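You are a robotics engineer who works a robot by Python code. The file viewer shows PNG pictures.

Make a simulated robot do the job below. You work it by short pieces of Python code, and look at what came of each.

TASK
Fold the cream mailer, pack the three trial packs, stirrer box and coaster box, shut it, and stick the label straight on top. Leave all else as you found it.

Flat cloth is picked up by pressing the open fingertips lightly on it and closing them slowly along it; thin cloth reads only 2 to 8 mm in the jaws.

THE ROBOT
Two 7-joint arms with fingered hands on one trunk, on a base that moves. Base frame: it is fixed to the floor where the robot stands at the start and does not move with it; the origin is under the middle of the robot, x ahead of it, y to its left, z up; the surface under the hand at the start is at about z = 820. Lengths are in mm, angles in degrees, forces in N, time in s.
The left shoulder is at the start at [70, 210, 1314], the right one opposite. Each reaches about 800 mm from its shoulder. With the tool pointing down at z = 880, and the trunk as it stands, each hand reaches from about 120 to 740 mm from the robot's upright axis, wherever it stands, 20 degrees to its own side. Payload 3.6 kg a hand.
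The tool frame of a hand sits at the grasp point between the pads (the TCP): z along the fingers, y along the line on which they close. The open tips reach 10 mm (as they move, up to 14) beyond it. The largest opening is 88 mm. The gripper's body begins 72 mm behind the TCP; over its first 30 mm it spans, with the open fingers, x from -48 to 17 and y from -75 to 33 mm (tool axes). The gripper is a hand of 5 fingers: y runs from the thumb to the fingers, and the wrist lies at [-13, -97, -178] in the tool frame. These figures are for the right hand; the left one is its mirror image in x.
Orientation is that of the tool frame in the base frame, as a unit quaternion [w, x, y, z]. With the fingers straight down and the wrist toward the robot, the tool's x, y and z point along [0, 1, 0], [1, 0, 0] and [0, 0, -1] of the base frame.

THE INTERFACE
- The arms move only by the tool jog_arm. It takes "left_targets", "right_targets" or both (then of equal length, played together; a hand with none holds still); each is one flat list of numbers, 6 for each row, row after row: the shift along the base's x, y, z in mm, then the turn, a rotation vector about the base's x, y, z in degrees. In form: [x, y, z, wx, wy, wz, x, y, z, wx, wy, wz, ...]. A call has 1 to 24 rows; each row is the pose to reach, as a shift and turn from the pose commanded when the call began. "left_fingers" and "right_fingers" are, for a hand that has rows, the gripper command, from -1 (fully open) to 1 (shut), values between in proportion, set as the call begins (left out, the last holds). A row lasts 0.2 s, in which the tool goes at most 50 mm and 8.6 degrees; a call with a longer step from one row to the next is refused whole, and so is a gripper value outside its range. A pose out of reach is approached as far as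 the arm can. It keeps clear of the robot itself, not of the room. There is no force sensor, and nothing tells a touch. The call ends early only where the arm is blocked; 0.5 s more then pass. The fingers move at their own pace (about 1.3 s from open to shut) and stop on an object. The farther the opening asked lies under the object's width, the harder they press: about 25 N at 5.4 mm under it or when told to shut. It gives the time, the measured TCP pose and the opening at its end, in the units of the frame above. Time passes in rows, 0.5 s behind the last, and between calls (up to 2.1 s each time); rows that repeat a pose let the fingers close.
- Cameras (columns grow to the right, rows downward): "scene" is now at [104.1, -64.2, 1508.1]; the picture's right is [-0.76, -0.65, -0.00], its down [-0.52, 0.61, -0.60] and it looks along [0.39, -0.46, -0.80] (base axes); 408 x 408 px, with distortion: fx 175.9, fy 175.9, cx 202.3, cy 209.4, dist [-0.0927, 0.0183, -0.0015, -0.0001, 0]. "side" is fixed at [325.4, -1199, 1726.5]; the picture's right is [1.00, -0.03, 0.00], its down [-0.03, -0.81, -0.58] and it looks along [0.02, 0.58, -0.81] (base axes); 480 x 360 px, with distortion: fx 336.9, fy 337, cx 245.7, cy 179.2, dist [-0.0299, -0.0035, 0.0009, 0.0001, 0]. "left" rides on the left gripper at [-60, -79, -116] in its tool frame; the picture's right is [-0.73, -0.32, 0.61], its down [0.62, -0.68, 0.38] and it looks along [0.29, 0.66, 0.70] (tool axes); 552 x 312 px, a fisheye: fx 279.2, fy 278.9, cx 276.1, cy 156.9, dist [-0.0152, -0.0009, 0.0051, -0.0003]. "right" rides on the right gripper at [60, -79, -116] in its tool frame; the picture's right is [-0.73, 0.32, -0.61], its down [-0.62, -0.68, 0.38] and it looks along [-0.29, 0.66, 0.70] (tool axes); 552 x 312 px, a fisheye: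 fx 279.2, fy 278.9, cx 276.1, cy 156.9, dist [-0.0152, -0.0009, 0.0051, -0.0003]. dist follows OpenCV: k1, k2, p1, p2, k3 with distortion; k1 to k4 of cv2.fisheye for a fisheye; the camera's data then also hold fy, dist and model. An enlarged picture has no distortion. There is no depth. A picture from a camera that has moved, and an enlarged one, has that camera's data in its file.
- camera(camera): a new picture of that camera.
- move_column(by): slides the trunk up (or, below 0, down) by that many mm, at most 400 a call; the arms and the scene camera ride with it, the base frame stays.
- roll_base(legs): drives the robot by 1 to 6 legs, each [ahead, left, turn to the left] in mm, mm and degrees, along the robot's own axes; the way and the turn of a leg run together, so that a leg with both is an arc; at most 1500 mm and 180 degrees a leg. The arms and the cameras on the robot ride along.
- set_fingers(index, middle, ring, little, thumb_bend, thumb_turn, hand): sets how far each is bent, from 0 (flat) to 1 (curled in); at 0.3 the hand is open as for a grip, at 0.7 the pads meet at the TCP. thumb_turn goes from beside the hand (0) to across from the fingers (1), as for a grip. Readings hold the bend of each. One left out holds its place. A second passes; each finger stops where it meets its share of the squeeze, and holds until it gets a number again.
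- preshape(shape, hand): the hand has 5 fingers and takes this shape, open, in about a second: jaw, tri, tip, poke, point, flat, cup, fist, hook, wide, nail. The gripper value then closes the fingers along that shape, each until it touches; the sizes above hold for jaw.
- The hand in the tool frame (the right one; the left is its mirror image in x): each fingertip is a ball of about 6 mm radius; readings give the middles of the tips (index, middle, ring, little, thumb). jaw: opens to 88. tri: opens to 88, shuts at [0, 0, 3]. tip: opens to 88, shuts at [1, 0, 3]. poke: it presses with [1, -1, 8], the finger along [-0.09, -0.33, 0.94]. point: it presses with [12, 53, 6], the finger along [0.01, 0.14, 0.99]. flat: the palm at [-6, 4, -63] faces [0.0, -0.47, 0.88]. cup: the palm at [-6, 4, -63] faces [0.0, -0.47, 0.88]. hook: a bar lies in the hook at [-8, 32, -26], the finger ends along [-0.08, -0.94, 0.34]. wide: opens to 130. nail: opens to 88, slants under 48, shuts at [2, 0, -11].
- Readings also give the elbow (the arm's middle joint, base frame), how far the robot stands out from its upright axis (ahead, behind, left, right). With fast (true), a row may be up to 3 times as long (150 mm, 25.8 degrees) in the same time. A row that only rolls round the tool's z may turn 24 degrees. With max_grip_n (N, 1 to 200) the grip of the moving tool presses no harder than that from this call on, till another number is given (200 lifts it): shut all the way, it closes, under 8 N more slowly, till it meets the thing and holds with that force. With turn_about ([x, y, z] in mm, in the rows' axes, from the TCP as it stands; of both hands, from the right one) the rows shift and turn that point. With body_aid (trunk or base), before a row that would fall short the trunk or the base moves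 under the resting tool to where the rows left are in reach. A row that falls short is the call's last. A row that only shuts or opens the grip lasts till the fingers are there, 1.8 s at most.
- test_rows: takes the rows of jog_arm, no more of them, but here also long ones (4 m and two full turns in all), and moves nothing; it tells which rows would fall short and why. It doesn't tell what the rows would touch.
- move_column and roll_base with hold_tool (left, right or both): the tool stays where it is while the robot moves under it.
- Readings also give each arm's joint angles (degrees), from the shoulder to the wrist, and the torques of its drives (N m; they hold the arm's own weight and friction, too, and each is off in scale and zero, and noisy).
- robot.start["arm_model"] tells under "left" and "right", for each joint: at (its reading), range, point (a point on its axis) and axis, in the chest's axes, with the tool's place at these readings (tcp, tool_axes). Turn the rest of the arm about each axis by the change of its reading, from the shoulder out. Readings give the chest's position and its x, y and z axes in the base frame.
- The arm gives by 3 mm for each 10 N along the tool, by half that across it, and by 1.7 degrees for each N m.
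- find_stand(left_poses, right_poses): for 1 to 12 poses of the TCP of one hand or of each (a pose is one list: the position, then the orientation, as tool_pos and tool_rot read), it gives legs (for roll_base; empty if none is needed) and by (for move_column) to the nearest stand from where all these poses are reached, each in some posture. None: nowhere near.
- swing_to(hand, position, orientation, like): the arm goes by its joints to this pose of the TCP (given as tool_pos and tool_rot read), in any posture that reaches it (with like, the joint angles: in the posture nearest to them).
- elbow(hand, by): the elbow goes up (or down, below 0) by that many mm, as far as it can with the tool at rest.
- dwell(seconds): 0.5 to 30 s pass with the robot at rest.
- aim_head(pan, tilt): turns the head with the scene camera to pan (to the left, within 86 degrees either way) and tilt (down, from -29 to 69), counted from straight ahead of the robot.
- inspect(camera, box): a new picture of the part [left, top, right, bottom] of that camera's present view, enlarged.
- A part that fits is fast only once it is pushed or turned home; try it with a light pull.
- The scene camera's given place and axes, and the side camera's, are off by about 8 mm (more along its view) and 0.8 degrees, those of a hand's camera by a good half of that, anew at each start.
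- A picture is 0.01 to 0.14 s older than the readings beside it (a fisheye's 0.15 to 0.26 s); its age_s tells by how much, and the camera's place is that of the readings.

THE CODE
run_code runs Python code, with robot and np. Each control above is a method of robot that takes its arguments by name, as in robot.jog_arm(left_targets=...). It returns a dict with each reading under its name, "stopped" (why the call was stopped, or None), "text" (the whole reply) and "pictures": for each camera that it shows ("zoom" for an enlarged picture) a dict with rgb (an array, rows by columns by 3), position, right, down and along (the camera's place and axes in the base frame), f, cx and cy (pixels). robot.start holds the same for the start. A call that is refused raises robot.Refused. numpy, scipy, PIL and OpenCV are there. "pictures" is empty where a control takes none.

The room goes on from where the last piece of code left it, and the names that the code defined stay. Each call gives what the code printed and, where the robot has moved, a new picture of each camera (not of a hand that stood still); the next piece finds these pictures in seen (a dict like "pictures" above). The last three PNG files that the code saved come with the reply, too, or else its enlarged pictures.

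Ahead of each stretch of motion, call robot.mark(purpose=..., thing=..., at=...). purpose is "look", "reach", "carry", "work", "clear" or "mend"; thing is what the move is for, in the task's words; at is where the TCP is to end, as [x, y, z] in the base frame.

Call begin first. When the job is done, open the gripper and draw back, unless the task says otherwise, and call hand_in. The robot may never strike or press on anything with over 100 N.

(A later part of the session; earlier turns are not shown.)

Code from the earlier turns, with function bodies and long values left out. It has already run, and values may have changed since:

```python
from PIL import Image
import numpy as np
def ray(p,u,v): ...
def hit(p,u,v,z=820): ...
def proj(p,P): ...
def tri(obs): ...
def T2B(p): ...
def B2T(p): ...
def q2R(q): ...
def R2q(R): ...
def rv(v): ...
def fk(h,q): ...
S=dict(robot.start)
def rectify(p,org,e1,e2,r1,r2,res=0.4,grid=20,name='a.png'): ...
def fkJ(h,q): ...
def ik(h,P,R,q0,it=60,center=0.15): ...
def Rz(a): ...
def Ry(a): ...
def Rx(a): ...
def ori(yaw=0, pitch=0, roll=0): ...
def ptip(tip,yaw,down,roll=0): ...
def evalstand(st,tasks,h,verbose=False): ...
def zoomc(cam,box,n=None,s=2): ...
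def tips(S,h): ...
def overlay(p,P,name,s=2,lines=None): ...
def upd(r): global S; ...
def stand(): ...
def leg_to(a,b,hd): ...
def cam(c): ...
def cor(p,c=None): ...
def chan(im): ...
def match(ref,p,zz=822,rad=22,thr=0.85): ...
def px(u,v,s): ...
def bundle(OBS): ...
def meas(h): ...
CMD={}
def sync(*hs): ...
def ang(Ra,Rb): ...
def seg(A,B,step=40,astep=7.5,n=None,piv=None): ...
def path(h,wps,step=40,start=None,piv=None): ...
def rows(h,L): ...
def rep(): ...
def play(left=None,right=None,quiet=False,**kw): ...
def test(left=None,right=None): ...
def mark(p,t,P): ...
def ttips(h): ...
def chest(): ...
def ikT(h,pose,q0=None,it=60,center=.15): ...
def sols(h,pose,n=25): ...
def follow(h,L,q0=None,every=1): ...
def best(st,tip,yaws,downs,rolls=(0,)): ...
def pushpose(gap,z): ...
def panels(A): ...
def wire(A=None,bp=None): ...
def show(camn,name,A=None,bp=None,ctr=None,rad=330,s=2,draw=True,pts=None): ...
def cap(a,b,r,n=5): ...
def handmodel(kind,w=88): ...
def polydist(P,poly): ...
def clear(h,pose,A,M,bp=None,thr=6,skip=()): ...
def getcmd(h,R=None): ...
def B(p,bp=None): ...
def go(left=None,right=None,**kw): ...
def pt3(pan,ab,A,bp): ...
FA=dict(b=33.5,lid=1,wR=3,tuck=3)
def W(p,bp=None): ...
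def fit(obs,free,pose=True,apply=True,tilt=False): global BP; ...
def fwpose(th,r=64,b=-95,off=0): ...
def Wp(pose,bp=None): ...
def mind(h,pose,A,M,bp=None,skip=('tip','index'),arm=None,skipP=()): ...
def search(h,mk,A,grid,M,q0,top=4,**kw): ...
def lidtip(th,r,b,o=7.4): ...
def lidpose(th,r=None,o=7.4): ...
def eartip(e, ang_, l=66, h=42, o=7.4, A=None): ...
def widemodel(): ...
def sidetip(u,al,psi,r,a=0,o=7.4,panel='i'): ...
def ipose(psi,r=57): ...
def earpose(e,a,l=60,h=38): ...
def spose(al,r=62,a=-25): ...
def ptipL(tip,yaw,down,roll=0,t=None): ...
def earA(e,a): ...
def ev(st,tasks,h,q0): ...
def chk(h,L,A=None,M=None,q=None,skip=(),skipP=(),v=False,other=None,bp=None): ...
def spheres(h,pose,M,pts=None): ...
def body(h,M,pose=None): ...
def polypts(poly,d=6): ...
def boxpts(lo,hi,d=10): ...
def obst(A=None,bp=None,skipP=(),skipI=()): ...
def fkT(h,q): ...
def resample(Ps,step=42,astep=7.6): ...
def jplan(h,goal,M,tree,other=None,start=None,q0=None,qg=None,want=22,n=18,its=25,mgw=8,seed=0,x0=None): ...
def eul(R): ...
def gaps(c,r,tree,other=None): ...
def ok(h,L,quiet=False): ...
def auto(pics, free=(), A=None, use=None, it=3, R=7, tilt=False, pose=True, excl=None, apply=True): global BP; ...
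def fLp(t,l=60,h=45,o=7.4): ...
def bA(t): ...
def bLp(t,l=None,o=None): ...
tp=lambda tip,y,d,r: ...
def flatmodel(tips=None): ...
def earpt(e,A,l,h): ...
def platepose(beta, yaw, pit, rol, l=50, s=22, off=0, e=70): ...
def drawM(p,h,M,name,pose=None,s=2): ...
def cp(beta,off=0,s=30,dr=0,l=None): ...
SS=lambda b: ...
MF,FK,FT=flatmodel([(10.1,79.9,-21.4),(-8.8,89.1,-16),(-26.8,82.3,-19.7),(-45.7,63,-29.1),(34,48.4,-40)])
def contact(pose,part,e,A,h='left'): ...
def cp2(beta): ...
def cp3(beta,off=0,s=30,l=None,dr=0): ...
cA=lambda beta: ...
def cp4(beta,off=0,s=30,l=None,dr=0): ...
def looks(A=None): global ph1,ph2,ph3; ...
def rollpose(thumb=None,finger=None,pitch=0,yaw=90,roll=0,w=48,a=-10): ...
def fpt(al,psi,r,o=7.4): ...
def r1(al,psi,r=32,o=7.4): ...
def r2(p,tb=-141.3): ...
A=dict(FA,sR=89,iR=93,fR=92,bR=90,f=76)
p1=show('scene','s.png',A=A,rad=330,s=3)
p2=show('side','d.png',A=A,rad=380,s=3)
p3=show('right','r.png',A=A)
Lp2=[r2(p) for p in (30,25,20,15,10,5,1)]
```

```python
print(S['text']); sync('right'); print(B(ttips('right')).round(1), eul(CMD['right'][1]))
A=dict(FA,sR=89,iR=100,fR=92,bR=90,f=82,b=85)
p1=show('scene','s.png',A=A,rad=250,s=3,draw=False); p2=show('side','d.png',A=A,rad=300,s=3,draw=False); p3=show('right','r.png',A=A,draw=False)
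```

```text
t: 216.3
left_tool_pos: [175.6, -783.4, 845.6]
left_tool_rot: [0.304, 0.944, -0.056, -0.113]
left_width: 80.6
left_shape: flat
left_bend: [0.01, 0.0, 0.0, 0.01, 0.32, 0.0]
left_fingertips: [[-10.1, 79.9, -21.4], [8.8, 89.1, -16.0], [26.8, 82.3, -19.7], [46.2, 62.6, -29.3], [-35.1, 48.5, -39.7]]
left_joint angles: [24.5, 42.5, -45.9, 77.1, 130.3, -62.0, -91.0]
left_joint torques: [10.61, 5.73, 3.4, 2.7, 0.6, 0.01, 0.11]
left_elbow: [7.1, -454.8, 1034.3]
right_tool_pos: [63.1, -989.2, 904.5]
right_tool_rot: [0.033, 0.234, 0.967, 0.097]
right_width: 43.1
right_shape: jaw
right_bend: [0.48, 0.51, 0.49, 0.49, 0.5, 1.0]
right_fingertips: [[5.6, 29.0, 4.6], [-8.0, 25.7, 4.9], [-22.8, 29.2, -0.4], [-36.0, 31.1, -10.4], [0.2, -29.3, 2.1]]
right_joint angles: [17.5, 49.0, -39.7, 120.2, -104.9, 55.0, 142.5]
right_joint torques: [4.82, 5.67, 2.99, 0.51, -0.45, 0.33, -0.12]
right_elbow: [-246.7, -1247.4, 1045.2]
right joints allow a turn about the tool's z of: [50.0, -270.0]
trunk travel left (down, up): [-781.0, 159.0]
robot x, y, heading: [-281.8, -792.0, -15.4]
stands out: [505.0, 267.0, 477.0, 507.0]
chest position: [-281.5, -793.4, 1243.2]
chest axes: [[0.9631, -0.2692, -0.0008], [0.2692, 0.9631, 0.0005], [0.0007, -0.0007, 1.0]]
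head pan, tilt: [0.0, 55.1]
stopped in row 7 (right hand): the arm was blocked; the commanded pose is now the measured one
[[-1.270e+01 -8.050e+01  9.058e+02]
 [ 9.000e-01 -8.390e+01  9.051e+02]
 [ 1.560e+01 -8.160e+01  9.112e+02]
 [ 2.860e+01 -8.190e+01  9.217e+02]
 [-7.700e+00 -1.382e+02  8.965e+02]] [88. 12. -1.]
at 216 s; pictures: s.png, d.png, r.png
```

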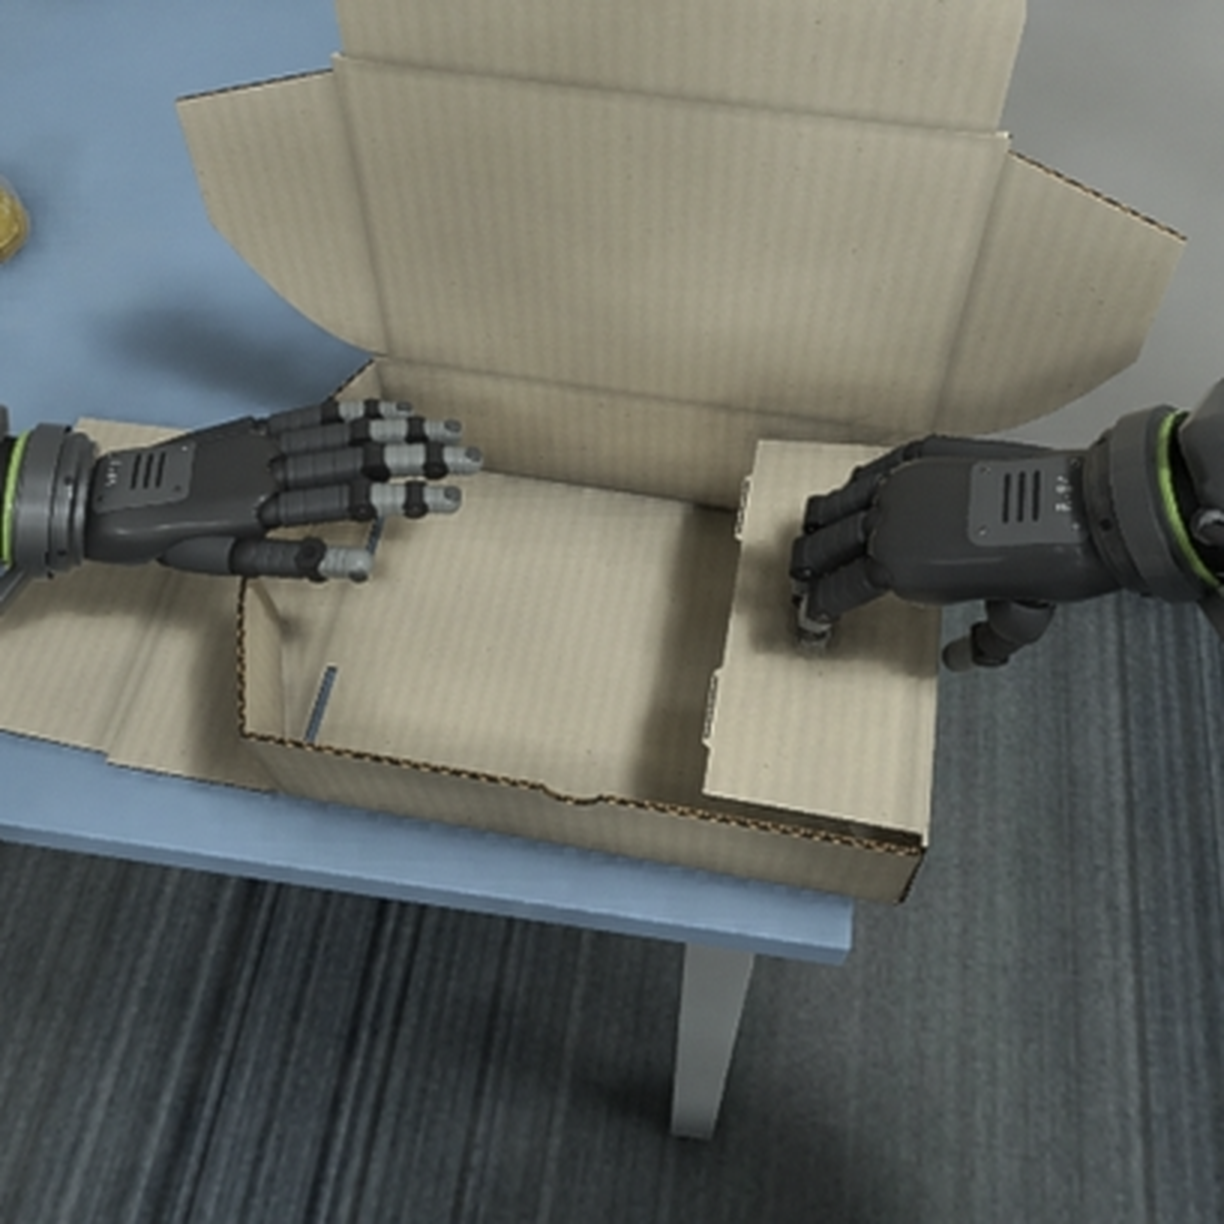

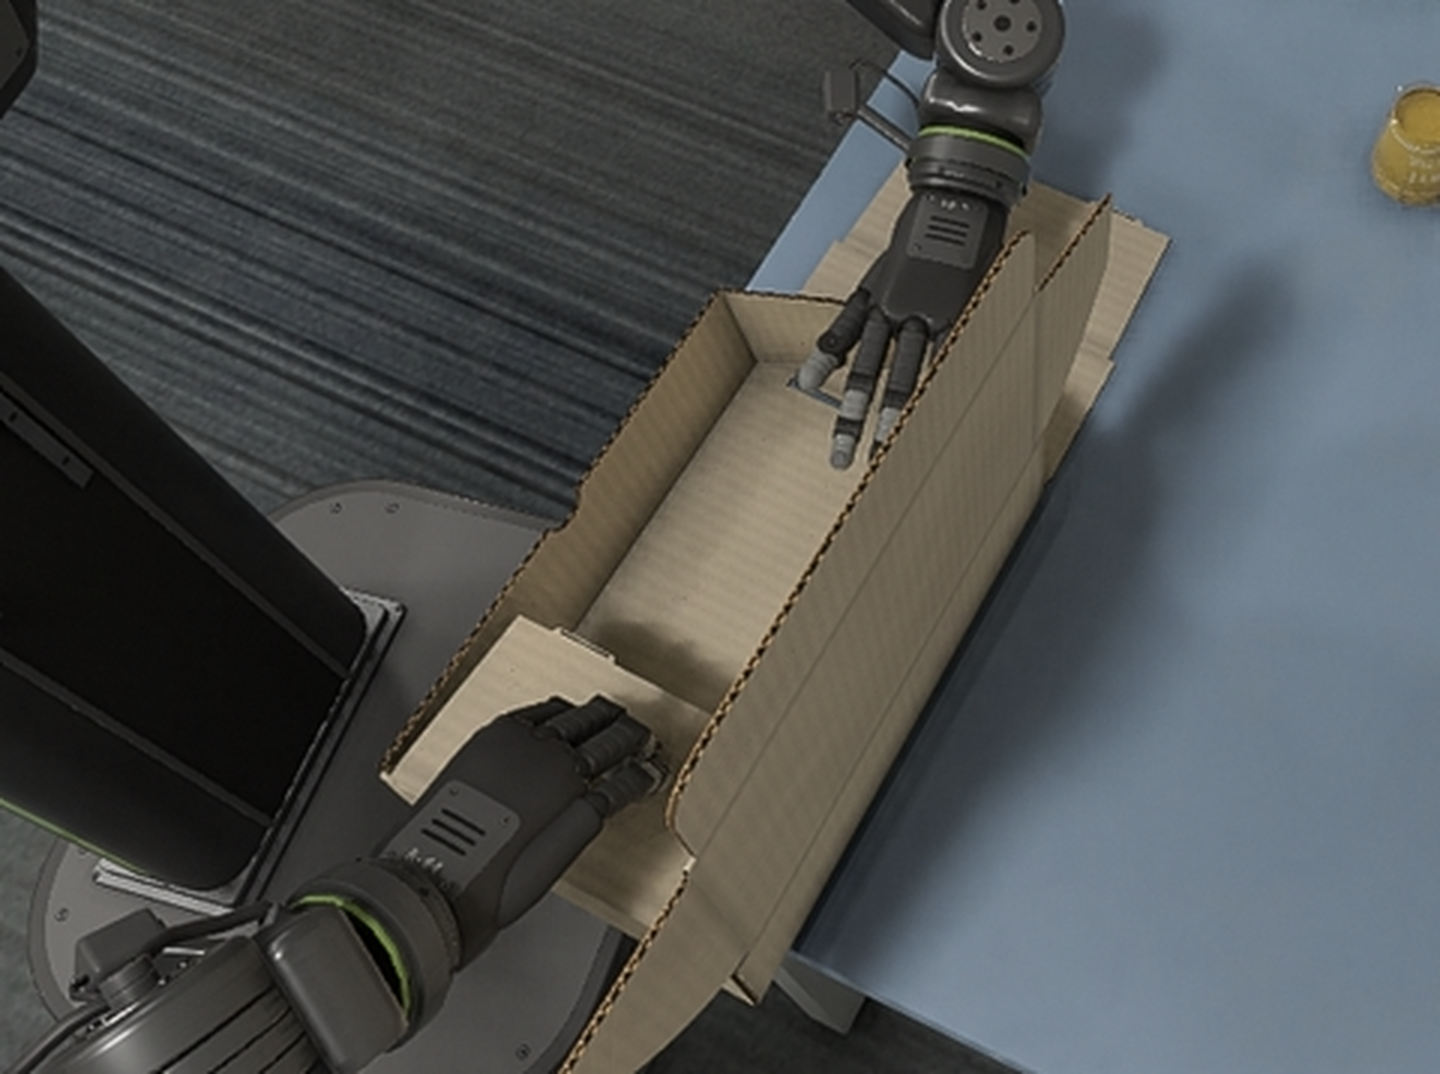

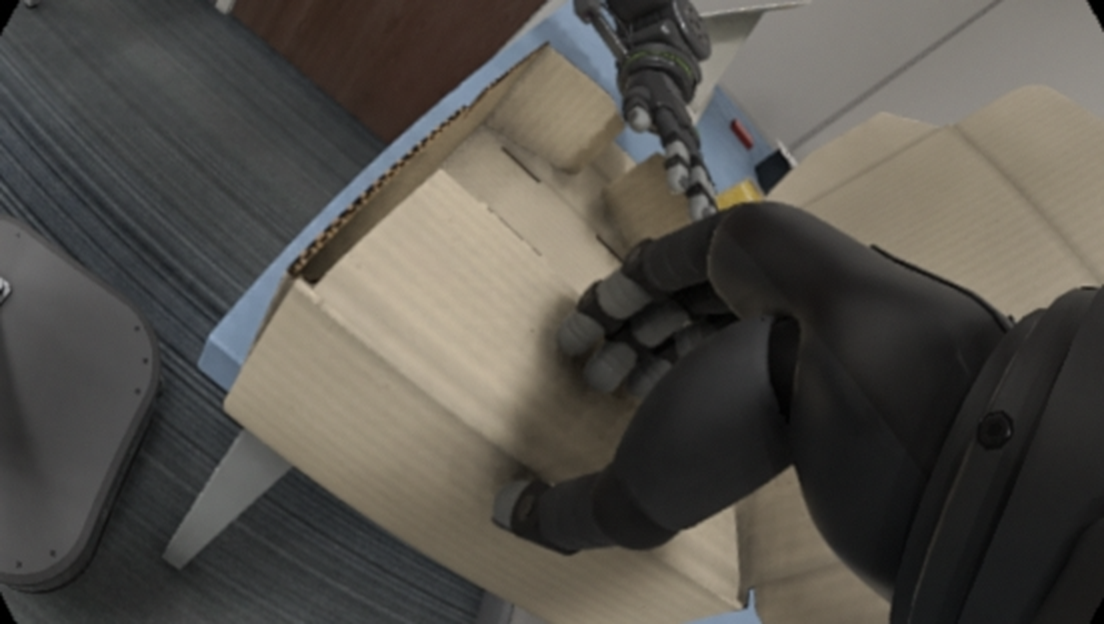

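```python
f=cor(cam('scene')); c=T2B(W((-70,-105,880))); u,v=proj(f,c)[0]; ph1=cor(zoomc('scene',[u-17,v-17,u+17,v+17]))
def gam(p,name,s=2,g=.55):
    im=(255*(p['rgb']/255.)**g).astype(np.uint8); Image.fromarray(im).resize((int(im.shape[1]*s),int(im.shape[0]*s)),Image.LANCZOS).save(name)
gam(ph1,'h1.png')
ph2=cor(zoomc('right',[110,60,260,200])); gam(ph2,'h2.png')
ph3=cor(cam('left')); gam(ph3,'h3.png',2,.8)
```

```text
at 216 s; pictures: h1.png, h2.png, h3.png
```

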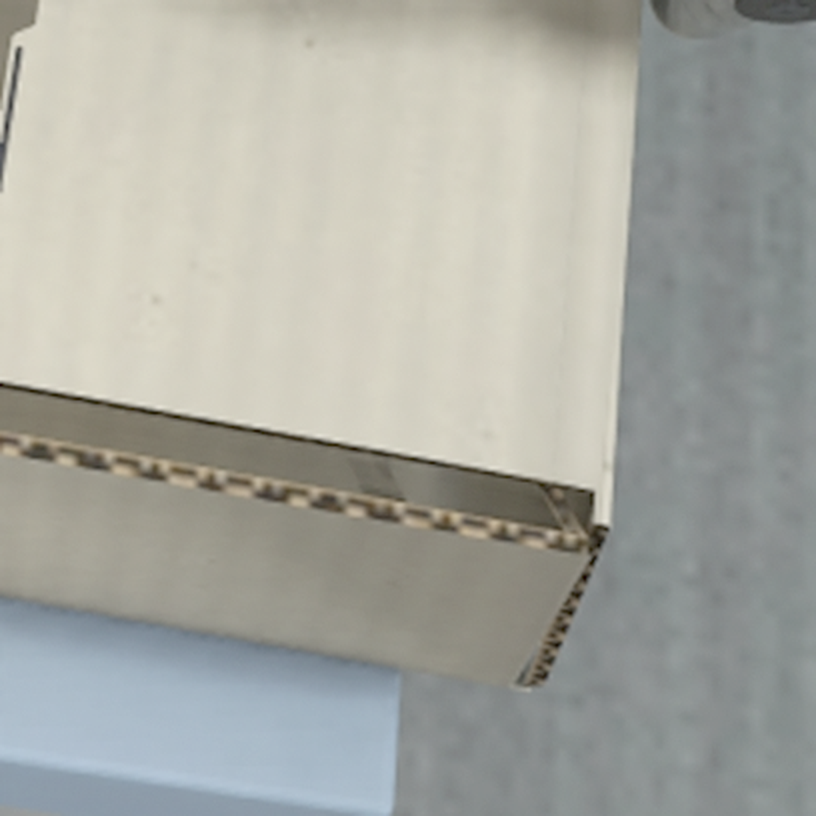

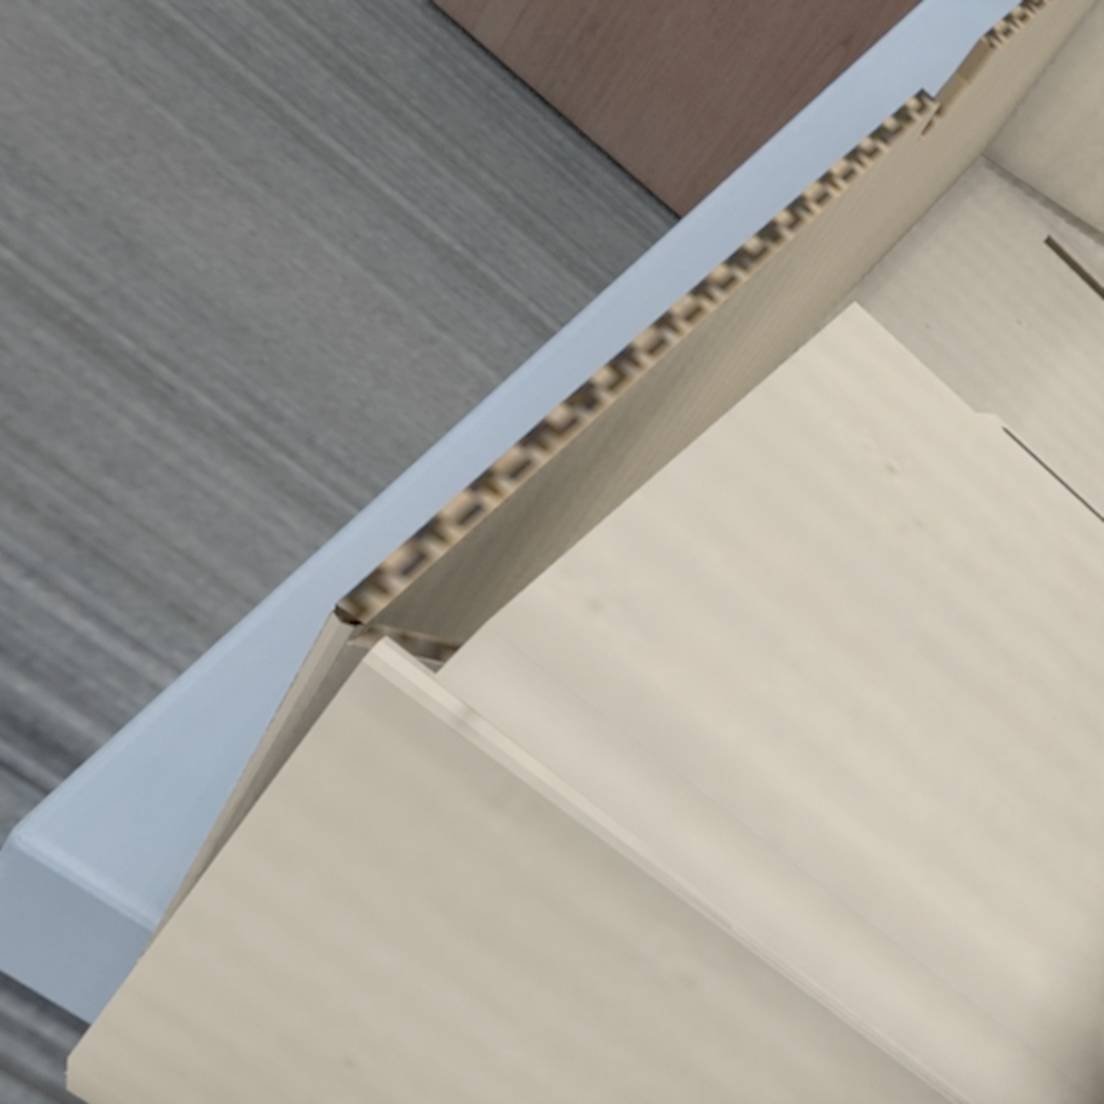

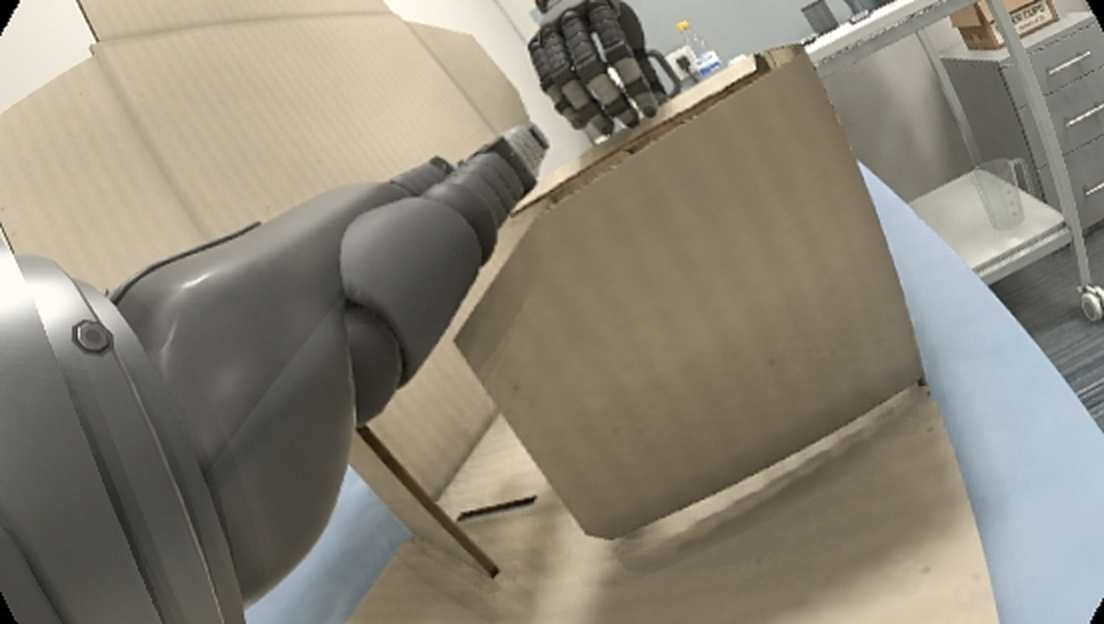

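```python
FA.update(sR=89,iR=97,fR=125,bR=90,f=87,b=86)
A_,bp_=fit([(p2,3,[('iL',84,293.5,1172,236),('iR',-81,-293.5,520,615),('f',-164.5,-129.5,382,768),('f',-164.5,129.5,719,291),('wL',303,192,1111,194),('sL',88,211,1115,362),('sL',-88,211,835,240)]),
 (p1,3,[('iL',81,293.5,79,417),('iR',-81,-293.5,704,792),('iR',81,-293.5,758,439),('sR',-88,-211,927,846),('sR',-88,-132.5,902,903),('f',-164.5,-129.5,920,851),('f',-164.5,129.5,243,736),('base',-28,126.5,333,667),('wR',303,-192,1187,240),('wL',303,192,177,100),('sL',-88,211,107,762),('b',164.5,129.5,373,359),('fL',-147,212,247,579)])],['sR','iR','f','b','lid','fL'],tilt=True)
print(B(ttips('right')).round(1))
looks()
```

```text
BP [   6.  -157.    -1.6    0.3   -0.5    0.4] {'sR': 92.5, 'iR': 94.6, 'f': 87.1, 'b': 87.7, 'lid': -5.0, 'fL': 69.8} res [ 0.  1. -1.  1. -1.  2. -1. -1.  1. -0. -1.  0. -1.  1. -0. -0.  0.  1.
 -0. -1. -3. -1. -2.  0. -0.  0.  1. -1.  0. -0. -1.  9. -1. -2.  0.  1.
 -1.  0. -0. -8.]
[[-1.350e+01 -8.240e+01  9.058e+02]
 [ 1.000e-01 -8.570e+01  9.051e+02]
 [ 1.480e+01 -8.350e+01  9.112e+02]
 [ 2.780e+01 -8.380e+01  9.217e+02]
 [-8.400e+00 -1.401e+02  8.965e+02]]
at 216 s; pictures: h1.png, h2.png, h3.png
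```

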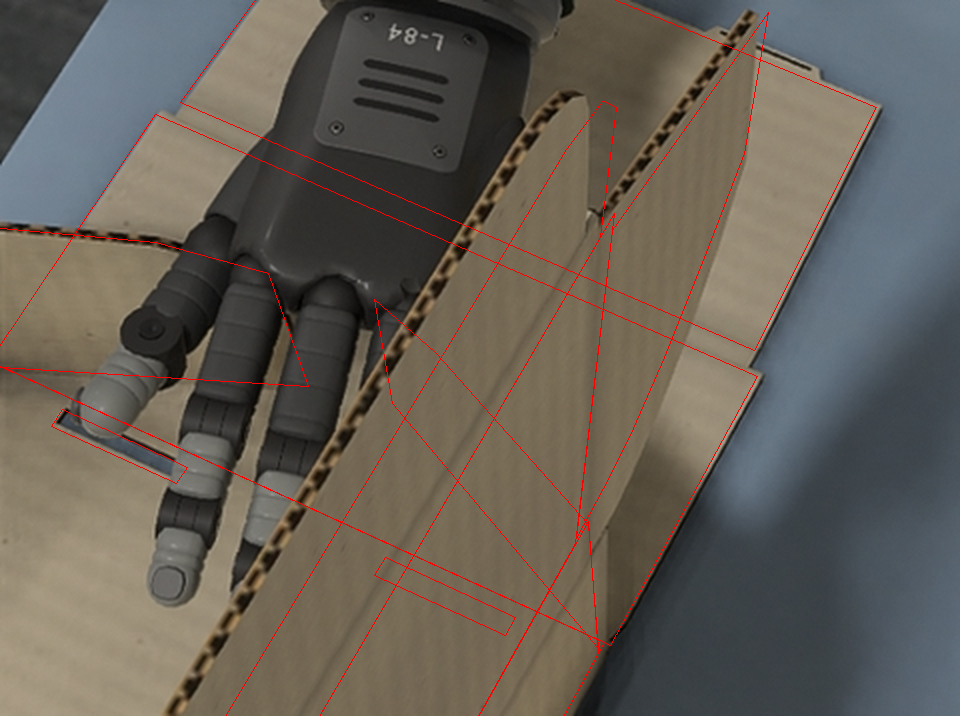

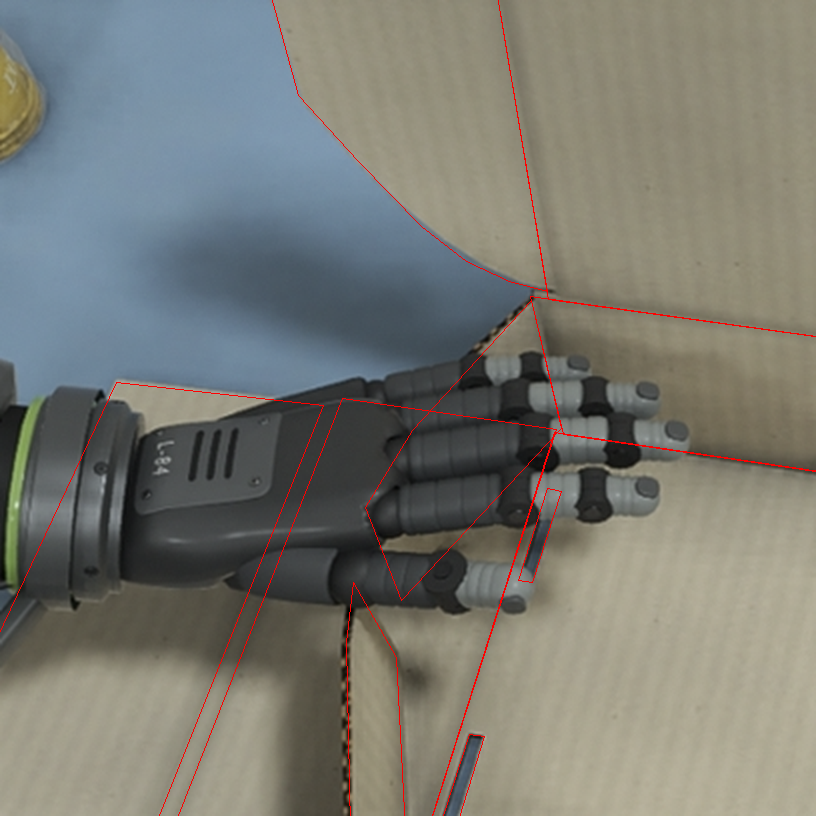

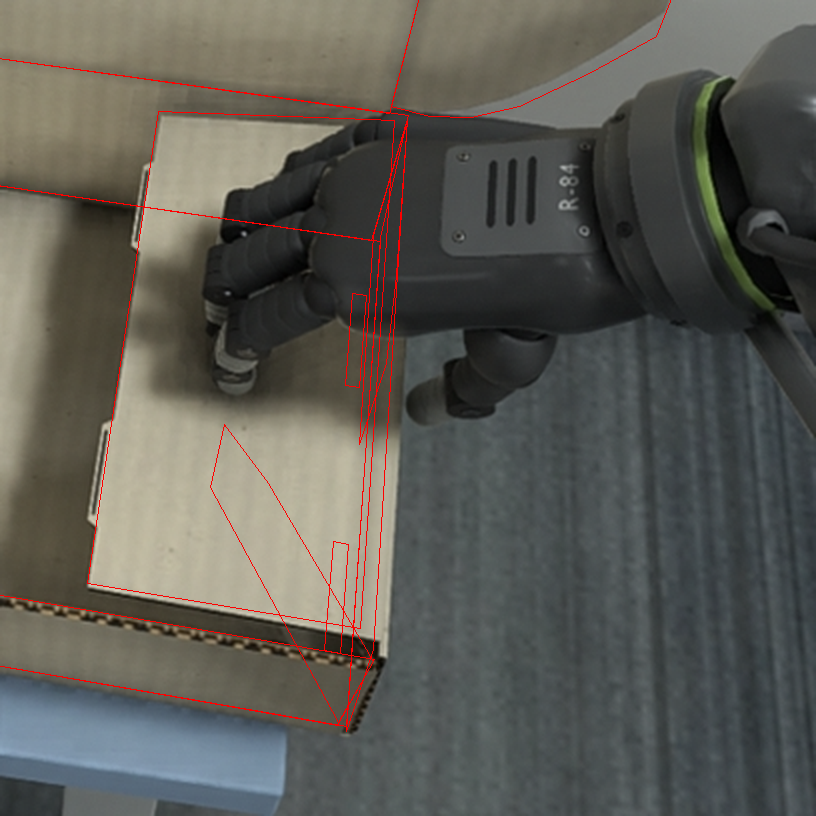

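```python
FA.update(sR=90,iR=96)
pm=meas('left'); print(B(pm[0]).round(1),B(CMD['left'][0]).round(1))
for part,e in (('f4','bL'),('f3','bL'),('palm','bL'),('thumb','fL'),('f1','fL'),('palm','fL')): print(part,contact(pm,part,e,FA))
# where the back ear's tip is seen
pl=cor(cam('left')); print('ear tips',(proj(pl,T2B(W(earpt('bL',FA,82,4))))+.5)*2,(proj(pl,T2B(W(earpt('fL',FA,82.5,60))))+.5)*2,(proj(pl,T2B(W(earpt('fL',FA,57,72))))+.5)*2)
pz=cor(zoomc('left',[190,90,300,200])); overlay(pz,None,'h1.png',2,[np.vstack([np.linspace(a,b,8) for a,b in zip(l[:-1],l[1:])]) for l in wire()])
drawM(pz,'left',{'thumb':MF['thumb'][::3]},'h2.png')
```

```text
[-4.000e-01  1.226e+02  8.456e+02] [  2.  123.6 845.4]
f4 (np.float64(-2.1), 8, 47, array([-0.11, -0.08,  0.99]))
f3 (np.float64(5.4), 1, 59, array([-0.51, -0.38,  0.77]))
palm (np.float64(-3.3), 14, 64, array([0.05, 0.75, 0.65]))
thumb (np.float64(-0.0), 10, 70, array([0.33, 0.26, 0.91]))
f1 (np.float64(19.4), 0, 75, array([ 0.46, -0.28,  0.84]))
palm (np.float64(8.1), 4, 80, array([ 0.44, -0.12,  0.89]))
ear tips [[520.31204389 574.52278563]] [[454.01124941 342.55661319]] [[537.99894093 218.66919962]]
at 216 s; pictures: h1.png, h2.png
```

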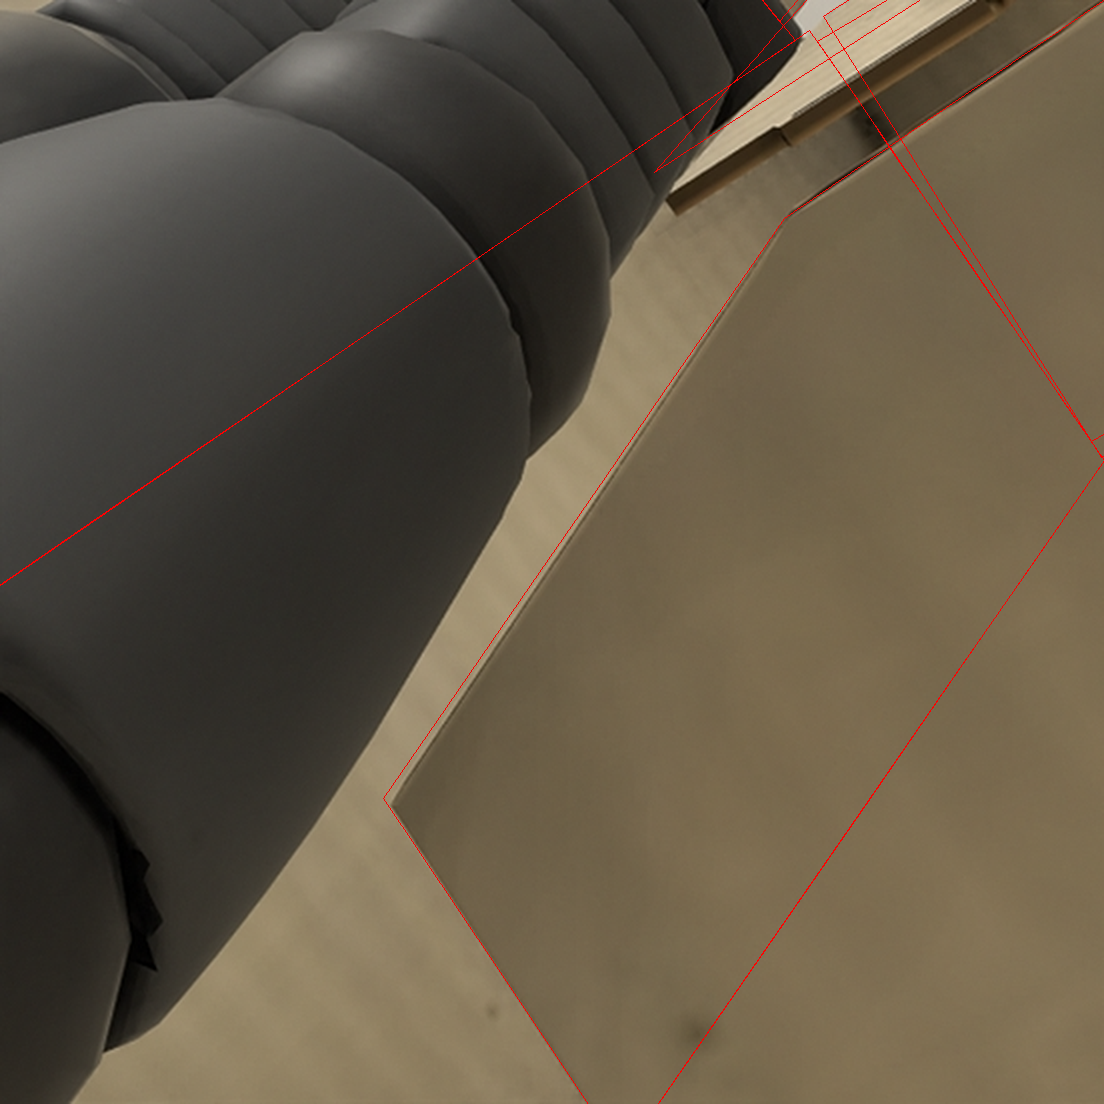

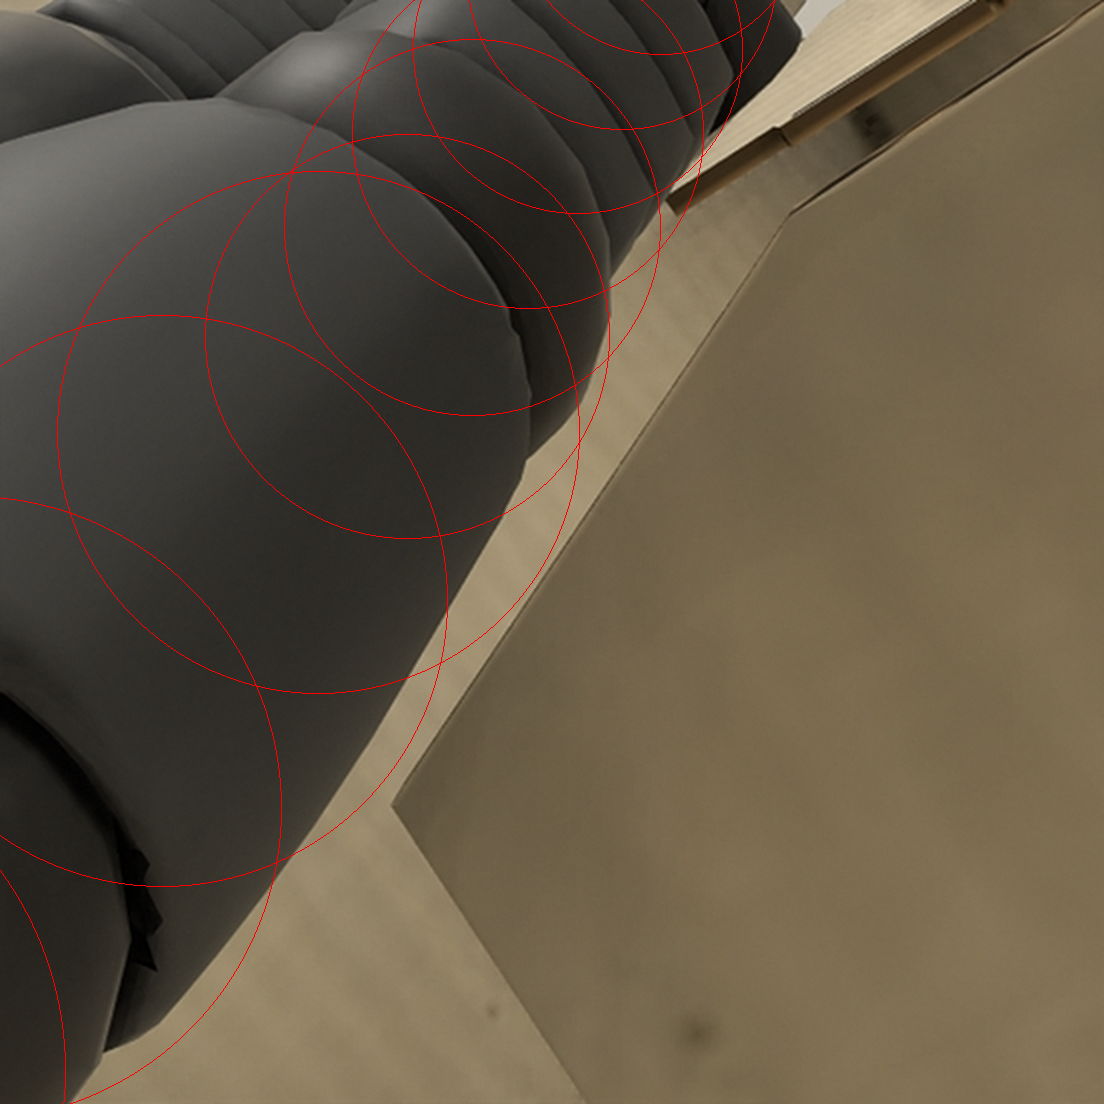

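```python
P0,R0=CMD['left']; piv=W((10,150,893)); Rq=Rx(3.0)
tgt=(piv+Rq@(P0-piv)+[-5,0,-1.5],Rq@R0)
print(eul(R0),eul(tgt[1]))
pm2=(tgt[0]+(pm[0]-P0),tgt[1])
for part,e in (('f4','bL'),('palm','bL'),('thumb','fL')): print(part,contact(pm2,part,e,FA))
mark('mend','mailer front wall',tgt[0]); go(left=seg(CMD['left'],tgt,n=3))
pm=meas('left'); print(S['left_fingertips'])
for part,e in (('f4','bL'),('palm','bL'),('thumb','fL')): print(part,contact(pm,part,e,FA))
def lz(name='l.png',A=None,box=(170,70,330,230)):
    pz=cor(zoomc('left',list(box))); overlay(pz,None,name,2,[np.vstack([np.linspace(a,b,8) for a,b in zip(l[:-1],l[1:])]) for l in wire(A)]); return pz
looks(); pz=lz()
```

```text
[-68.  36. -13.] [-69.  33. -11.]
f4 (np.float64(-2.8), 7, 53, array([-0.27, -0.26,  0.93]))
palm (np.float64(-4.1), 14, 68, array([-0.05,  0.6 ,  0.8 ]))
thumb (np.float64(-3.2), 11, 65, array([ 0.45, -0.02,  0.9 ]))
left [  5.2 -31.  844. ] err [-1.3 -0.1  1.4] 0.2 w 80.6 q [ 24.  44. -47.  80. 128. -60. -89.] elb [-288.  195. 1035.]
right [  -5.5 -269.6  901.9] err [-0.2 -1.1 -2.6] 0.8 w 46.8 q [  18.   49.  -40.  120. -106.   55.  143.] elb [-175. -634. 1044.]
[[-10.1, 79.9, -21.4], [8.8, 89.1, -16.0], [26.8, 82.3, -19.7], [46.3, 64.0, -30.9], [-35.1, 48.5, -39.7]]
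f4 (np.float64(-2.0), 8, 51, array([-0.17, -0.37,  0.91]))
palm (np.float64(-2.7), 14, 67, array([-0.03,  0.65,  0.76]))
thumb (np.float64(-1.7), 11, 66, array([0.38, 0.07, 0.92]))
at 218 s; pictures: scene, right, left, side, h2.png, h3.png, l.png
```

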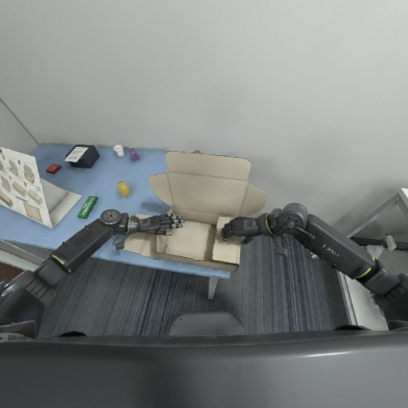

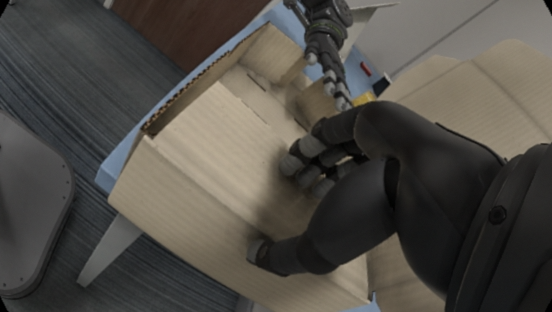

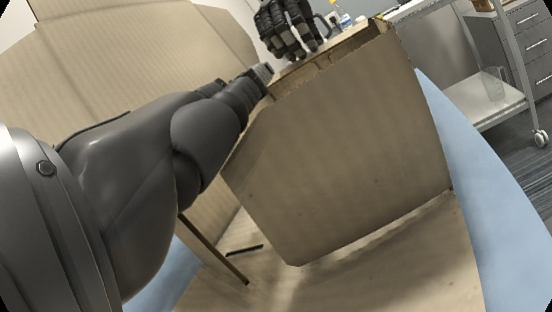

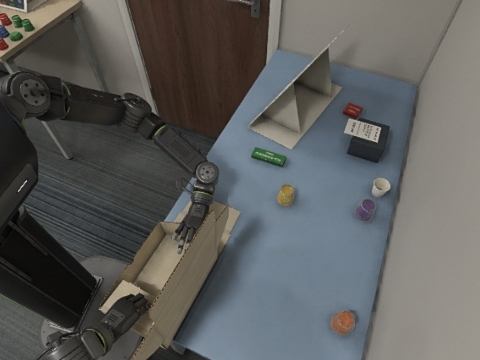

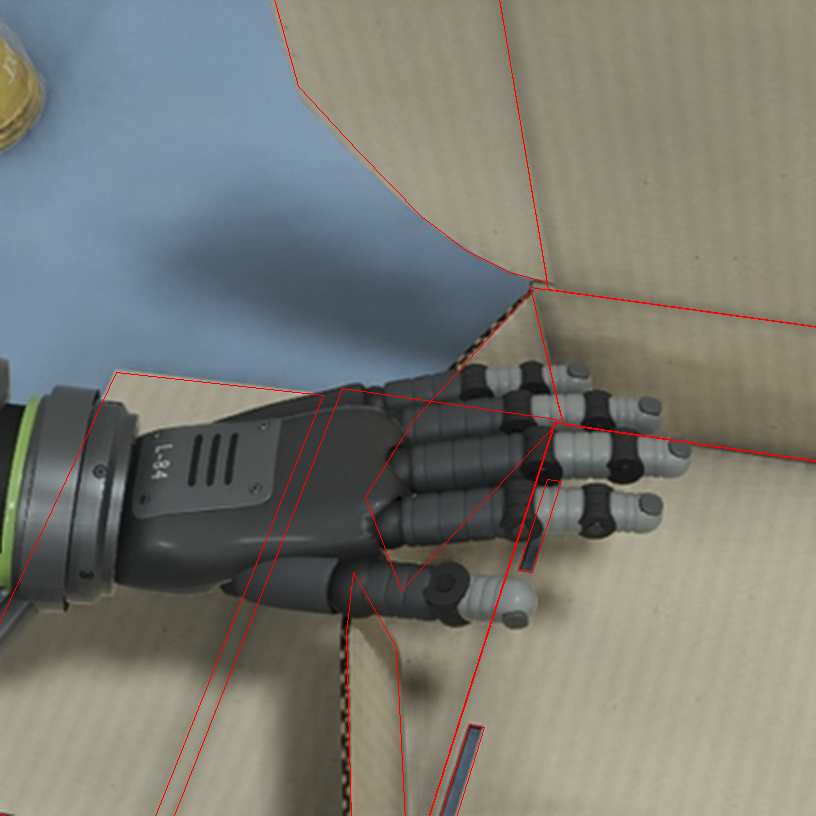

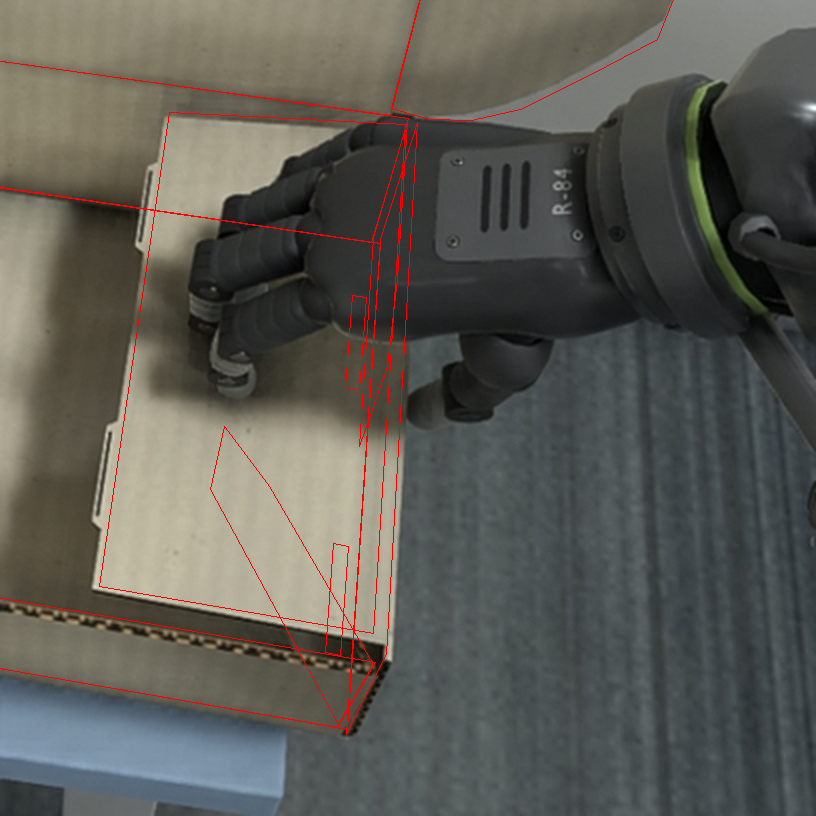

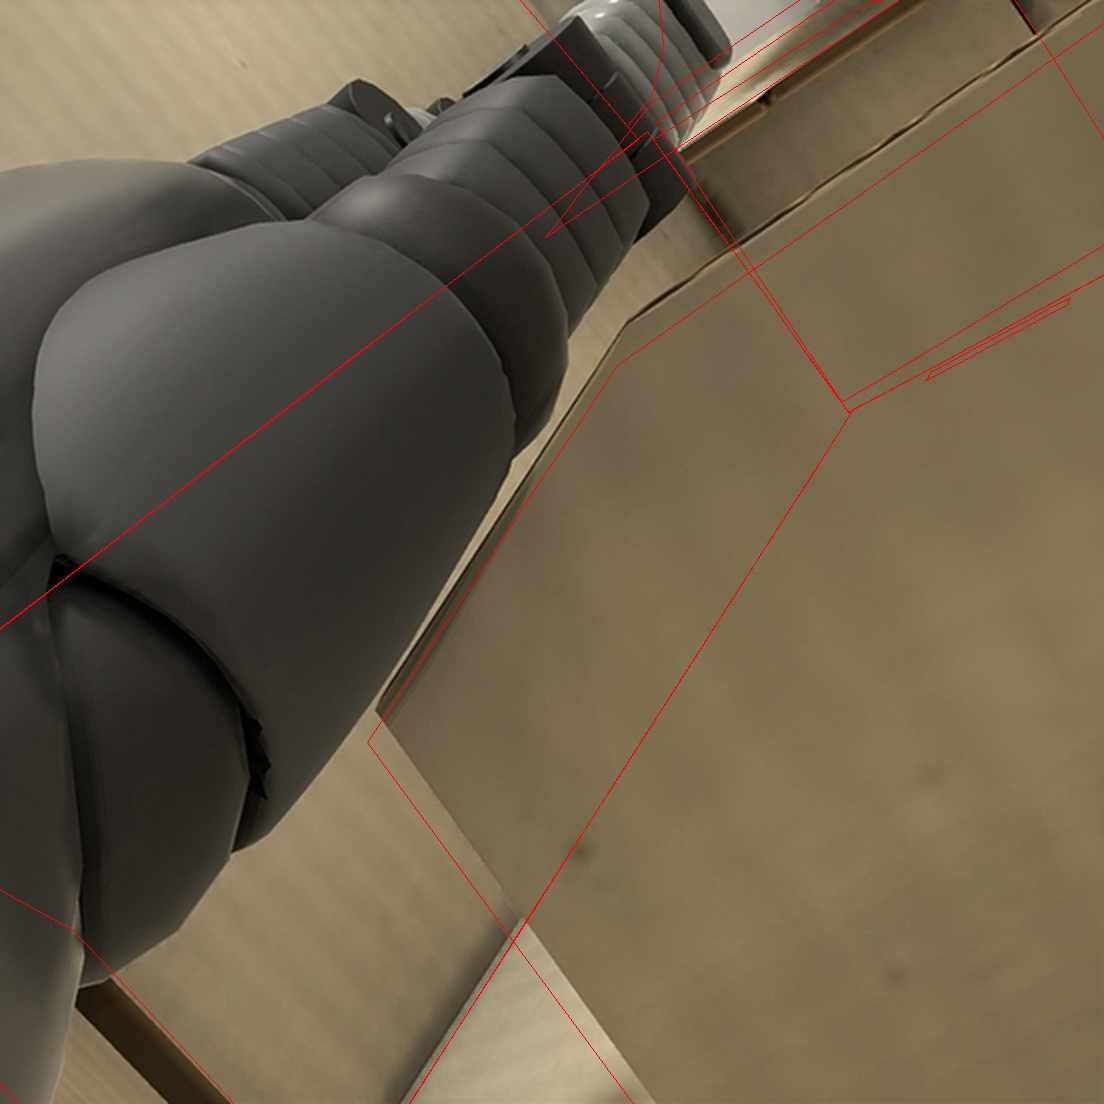

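```python
pz=cor(zoomc('left',[255,5,405,110])); gam(pz,'h1.png',2,.7)
f=cor(cam('scene')); c=T2B(W((-70,-105,880))); u,v=proj(f,c)[0]; ph1=cor(zoomc('scene',[u-17,v-17,u+17,v+17])); gam(ph1,'h2.png')
ph2=cor(zoomc('right',[110,60,260,200])); gam(ph2,'h3.png')
for e in (90,105,125): print(e,[((proj(pz,T2B(W(earpt('fR',dict(FA,f=85.5,fR=e),82.5,h))))+.5)*2).round() for h in (60,50)])
print([((proj(pz,T2B(W(earpt('bR',FA,82.5,h))))+.5)*2).round() for h in (60,50)])
```

```text
90 [array([[453., 610.]]), array([[475., 656.]])]
105 [array([[449., 622.]]), array([[472., 670.]])]
125 [array([[488., 613.]]), array([[512., 666.]])]
[array([[396., 666.]]), array([[422., 707.]])]
at 218 s; pictures: h1.png, h2.png, h3.png
```

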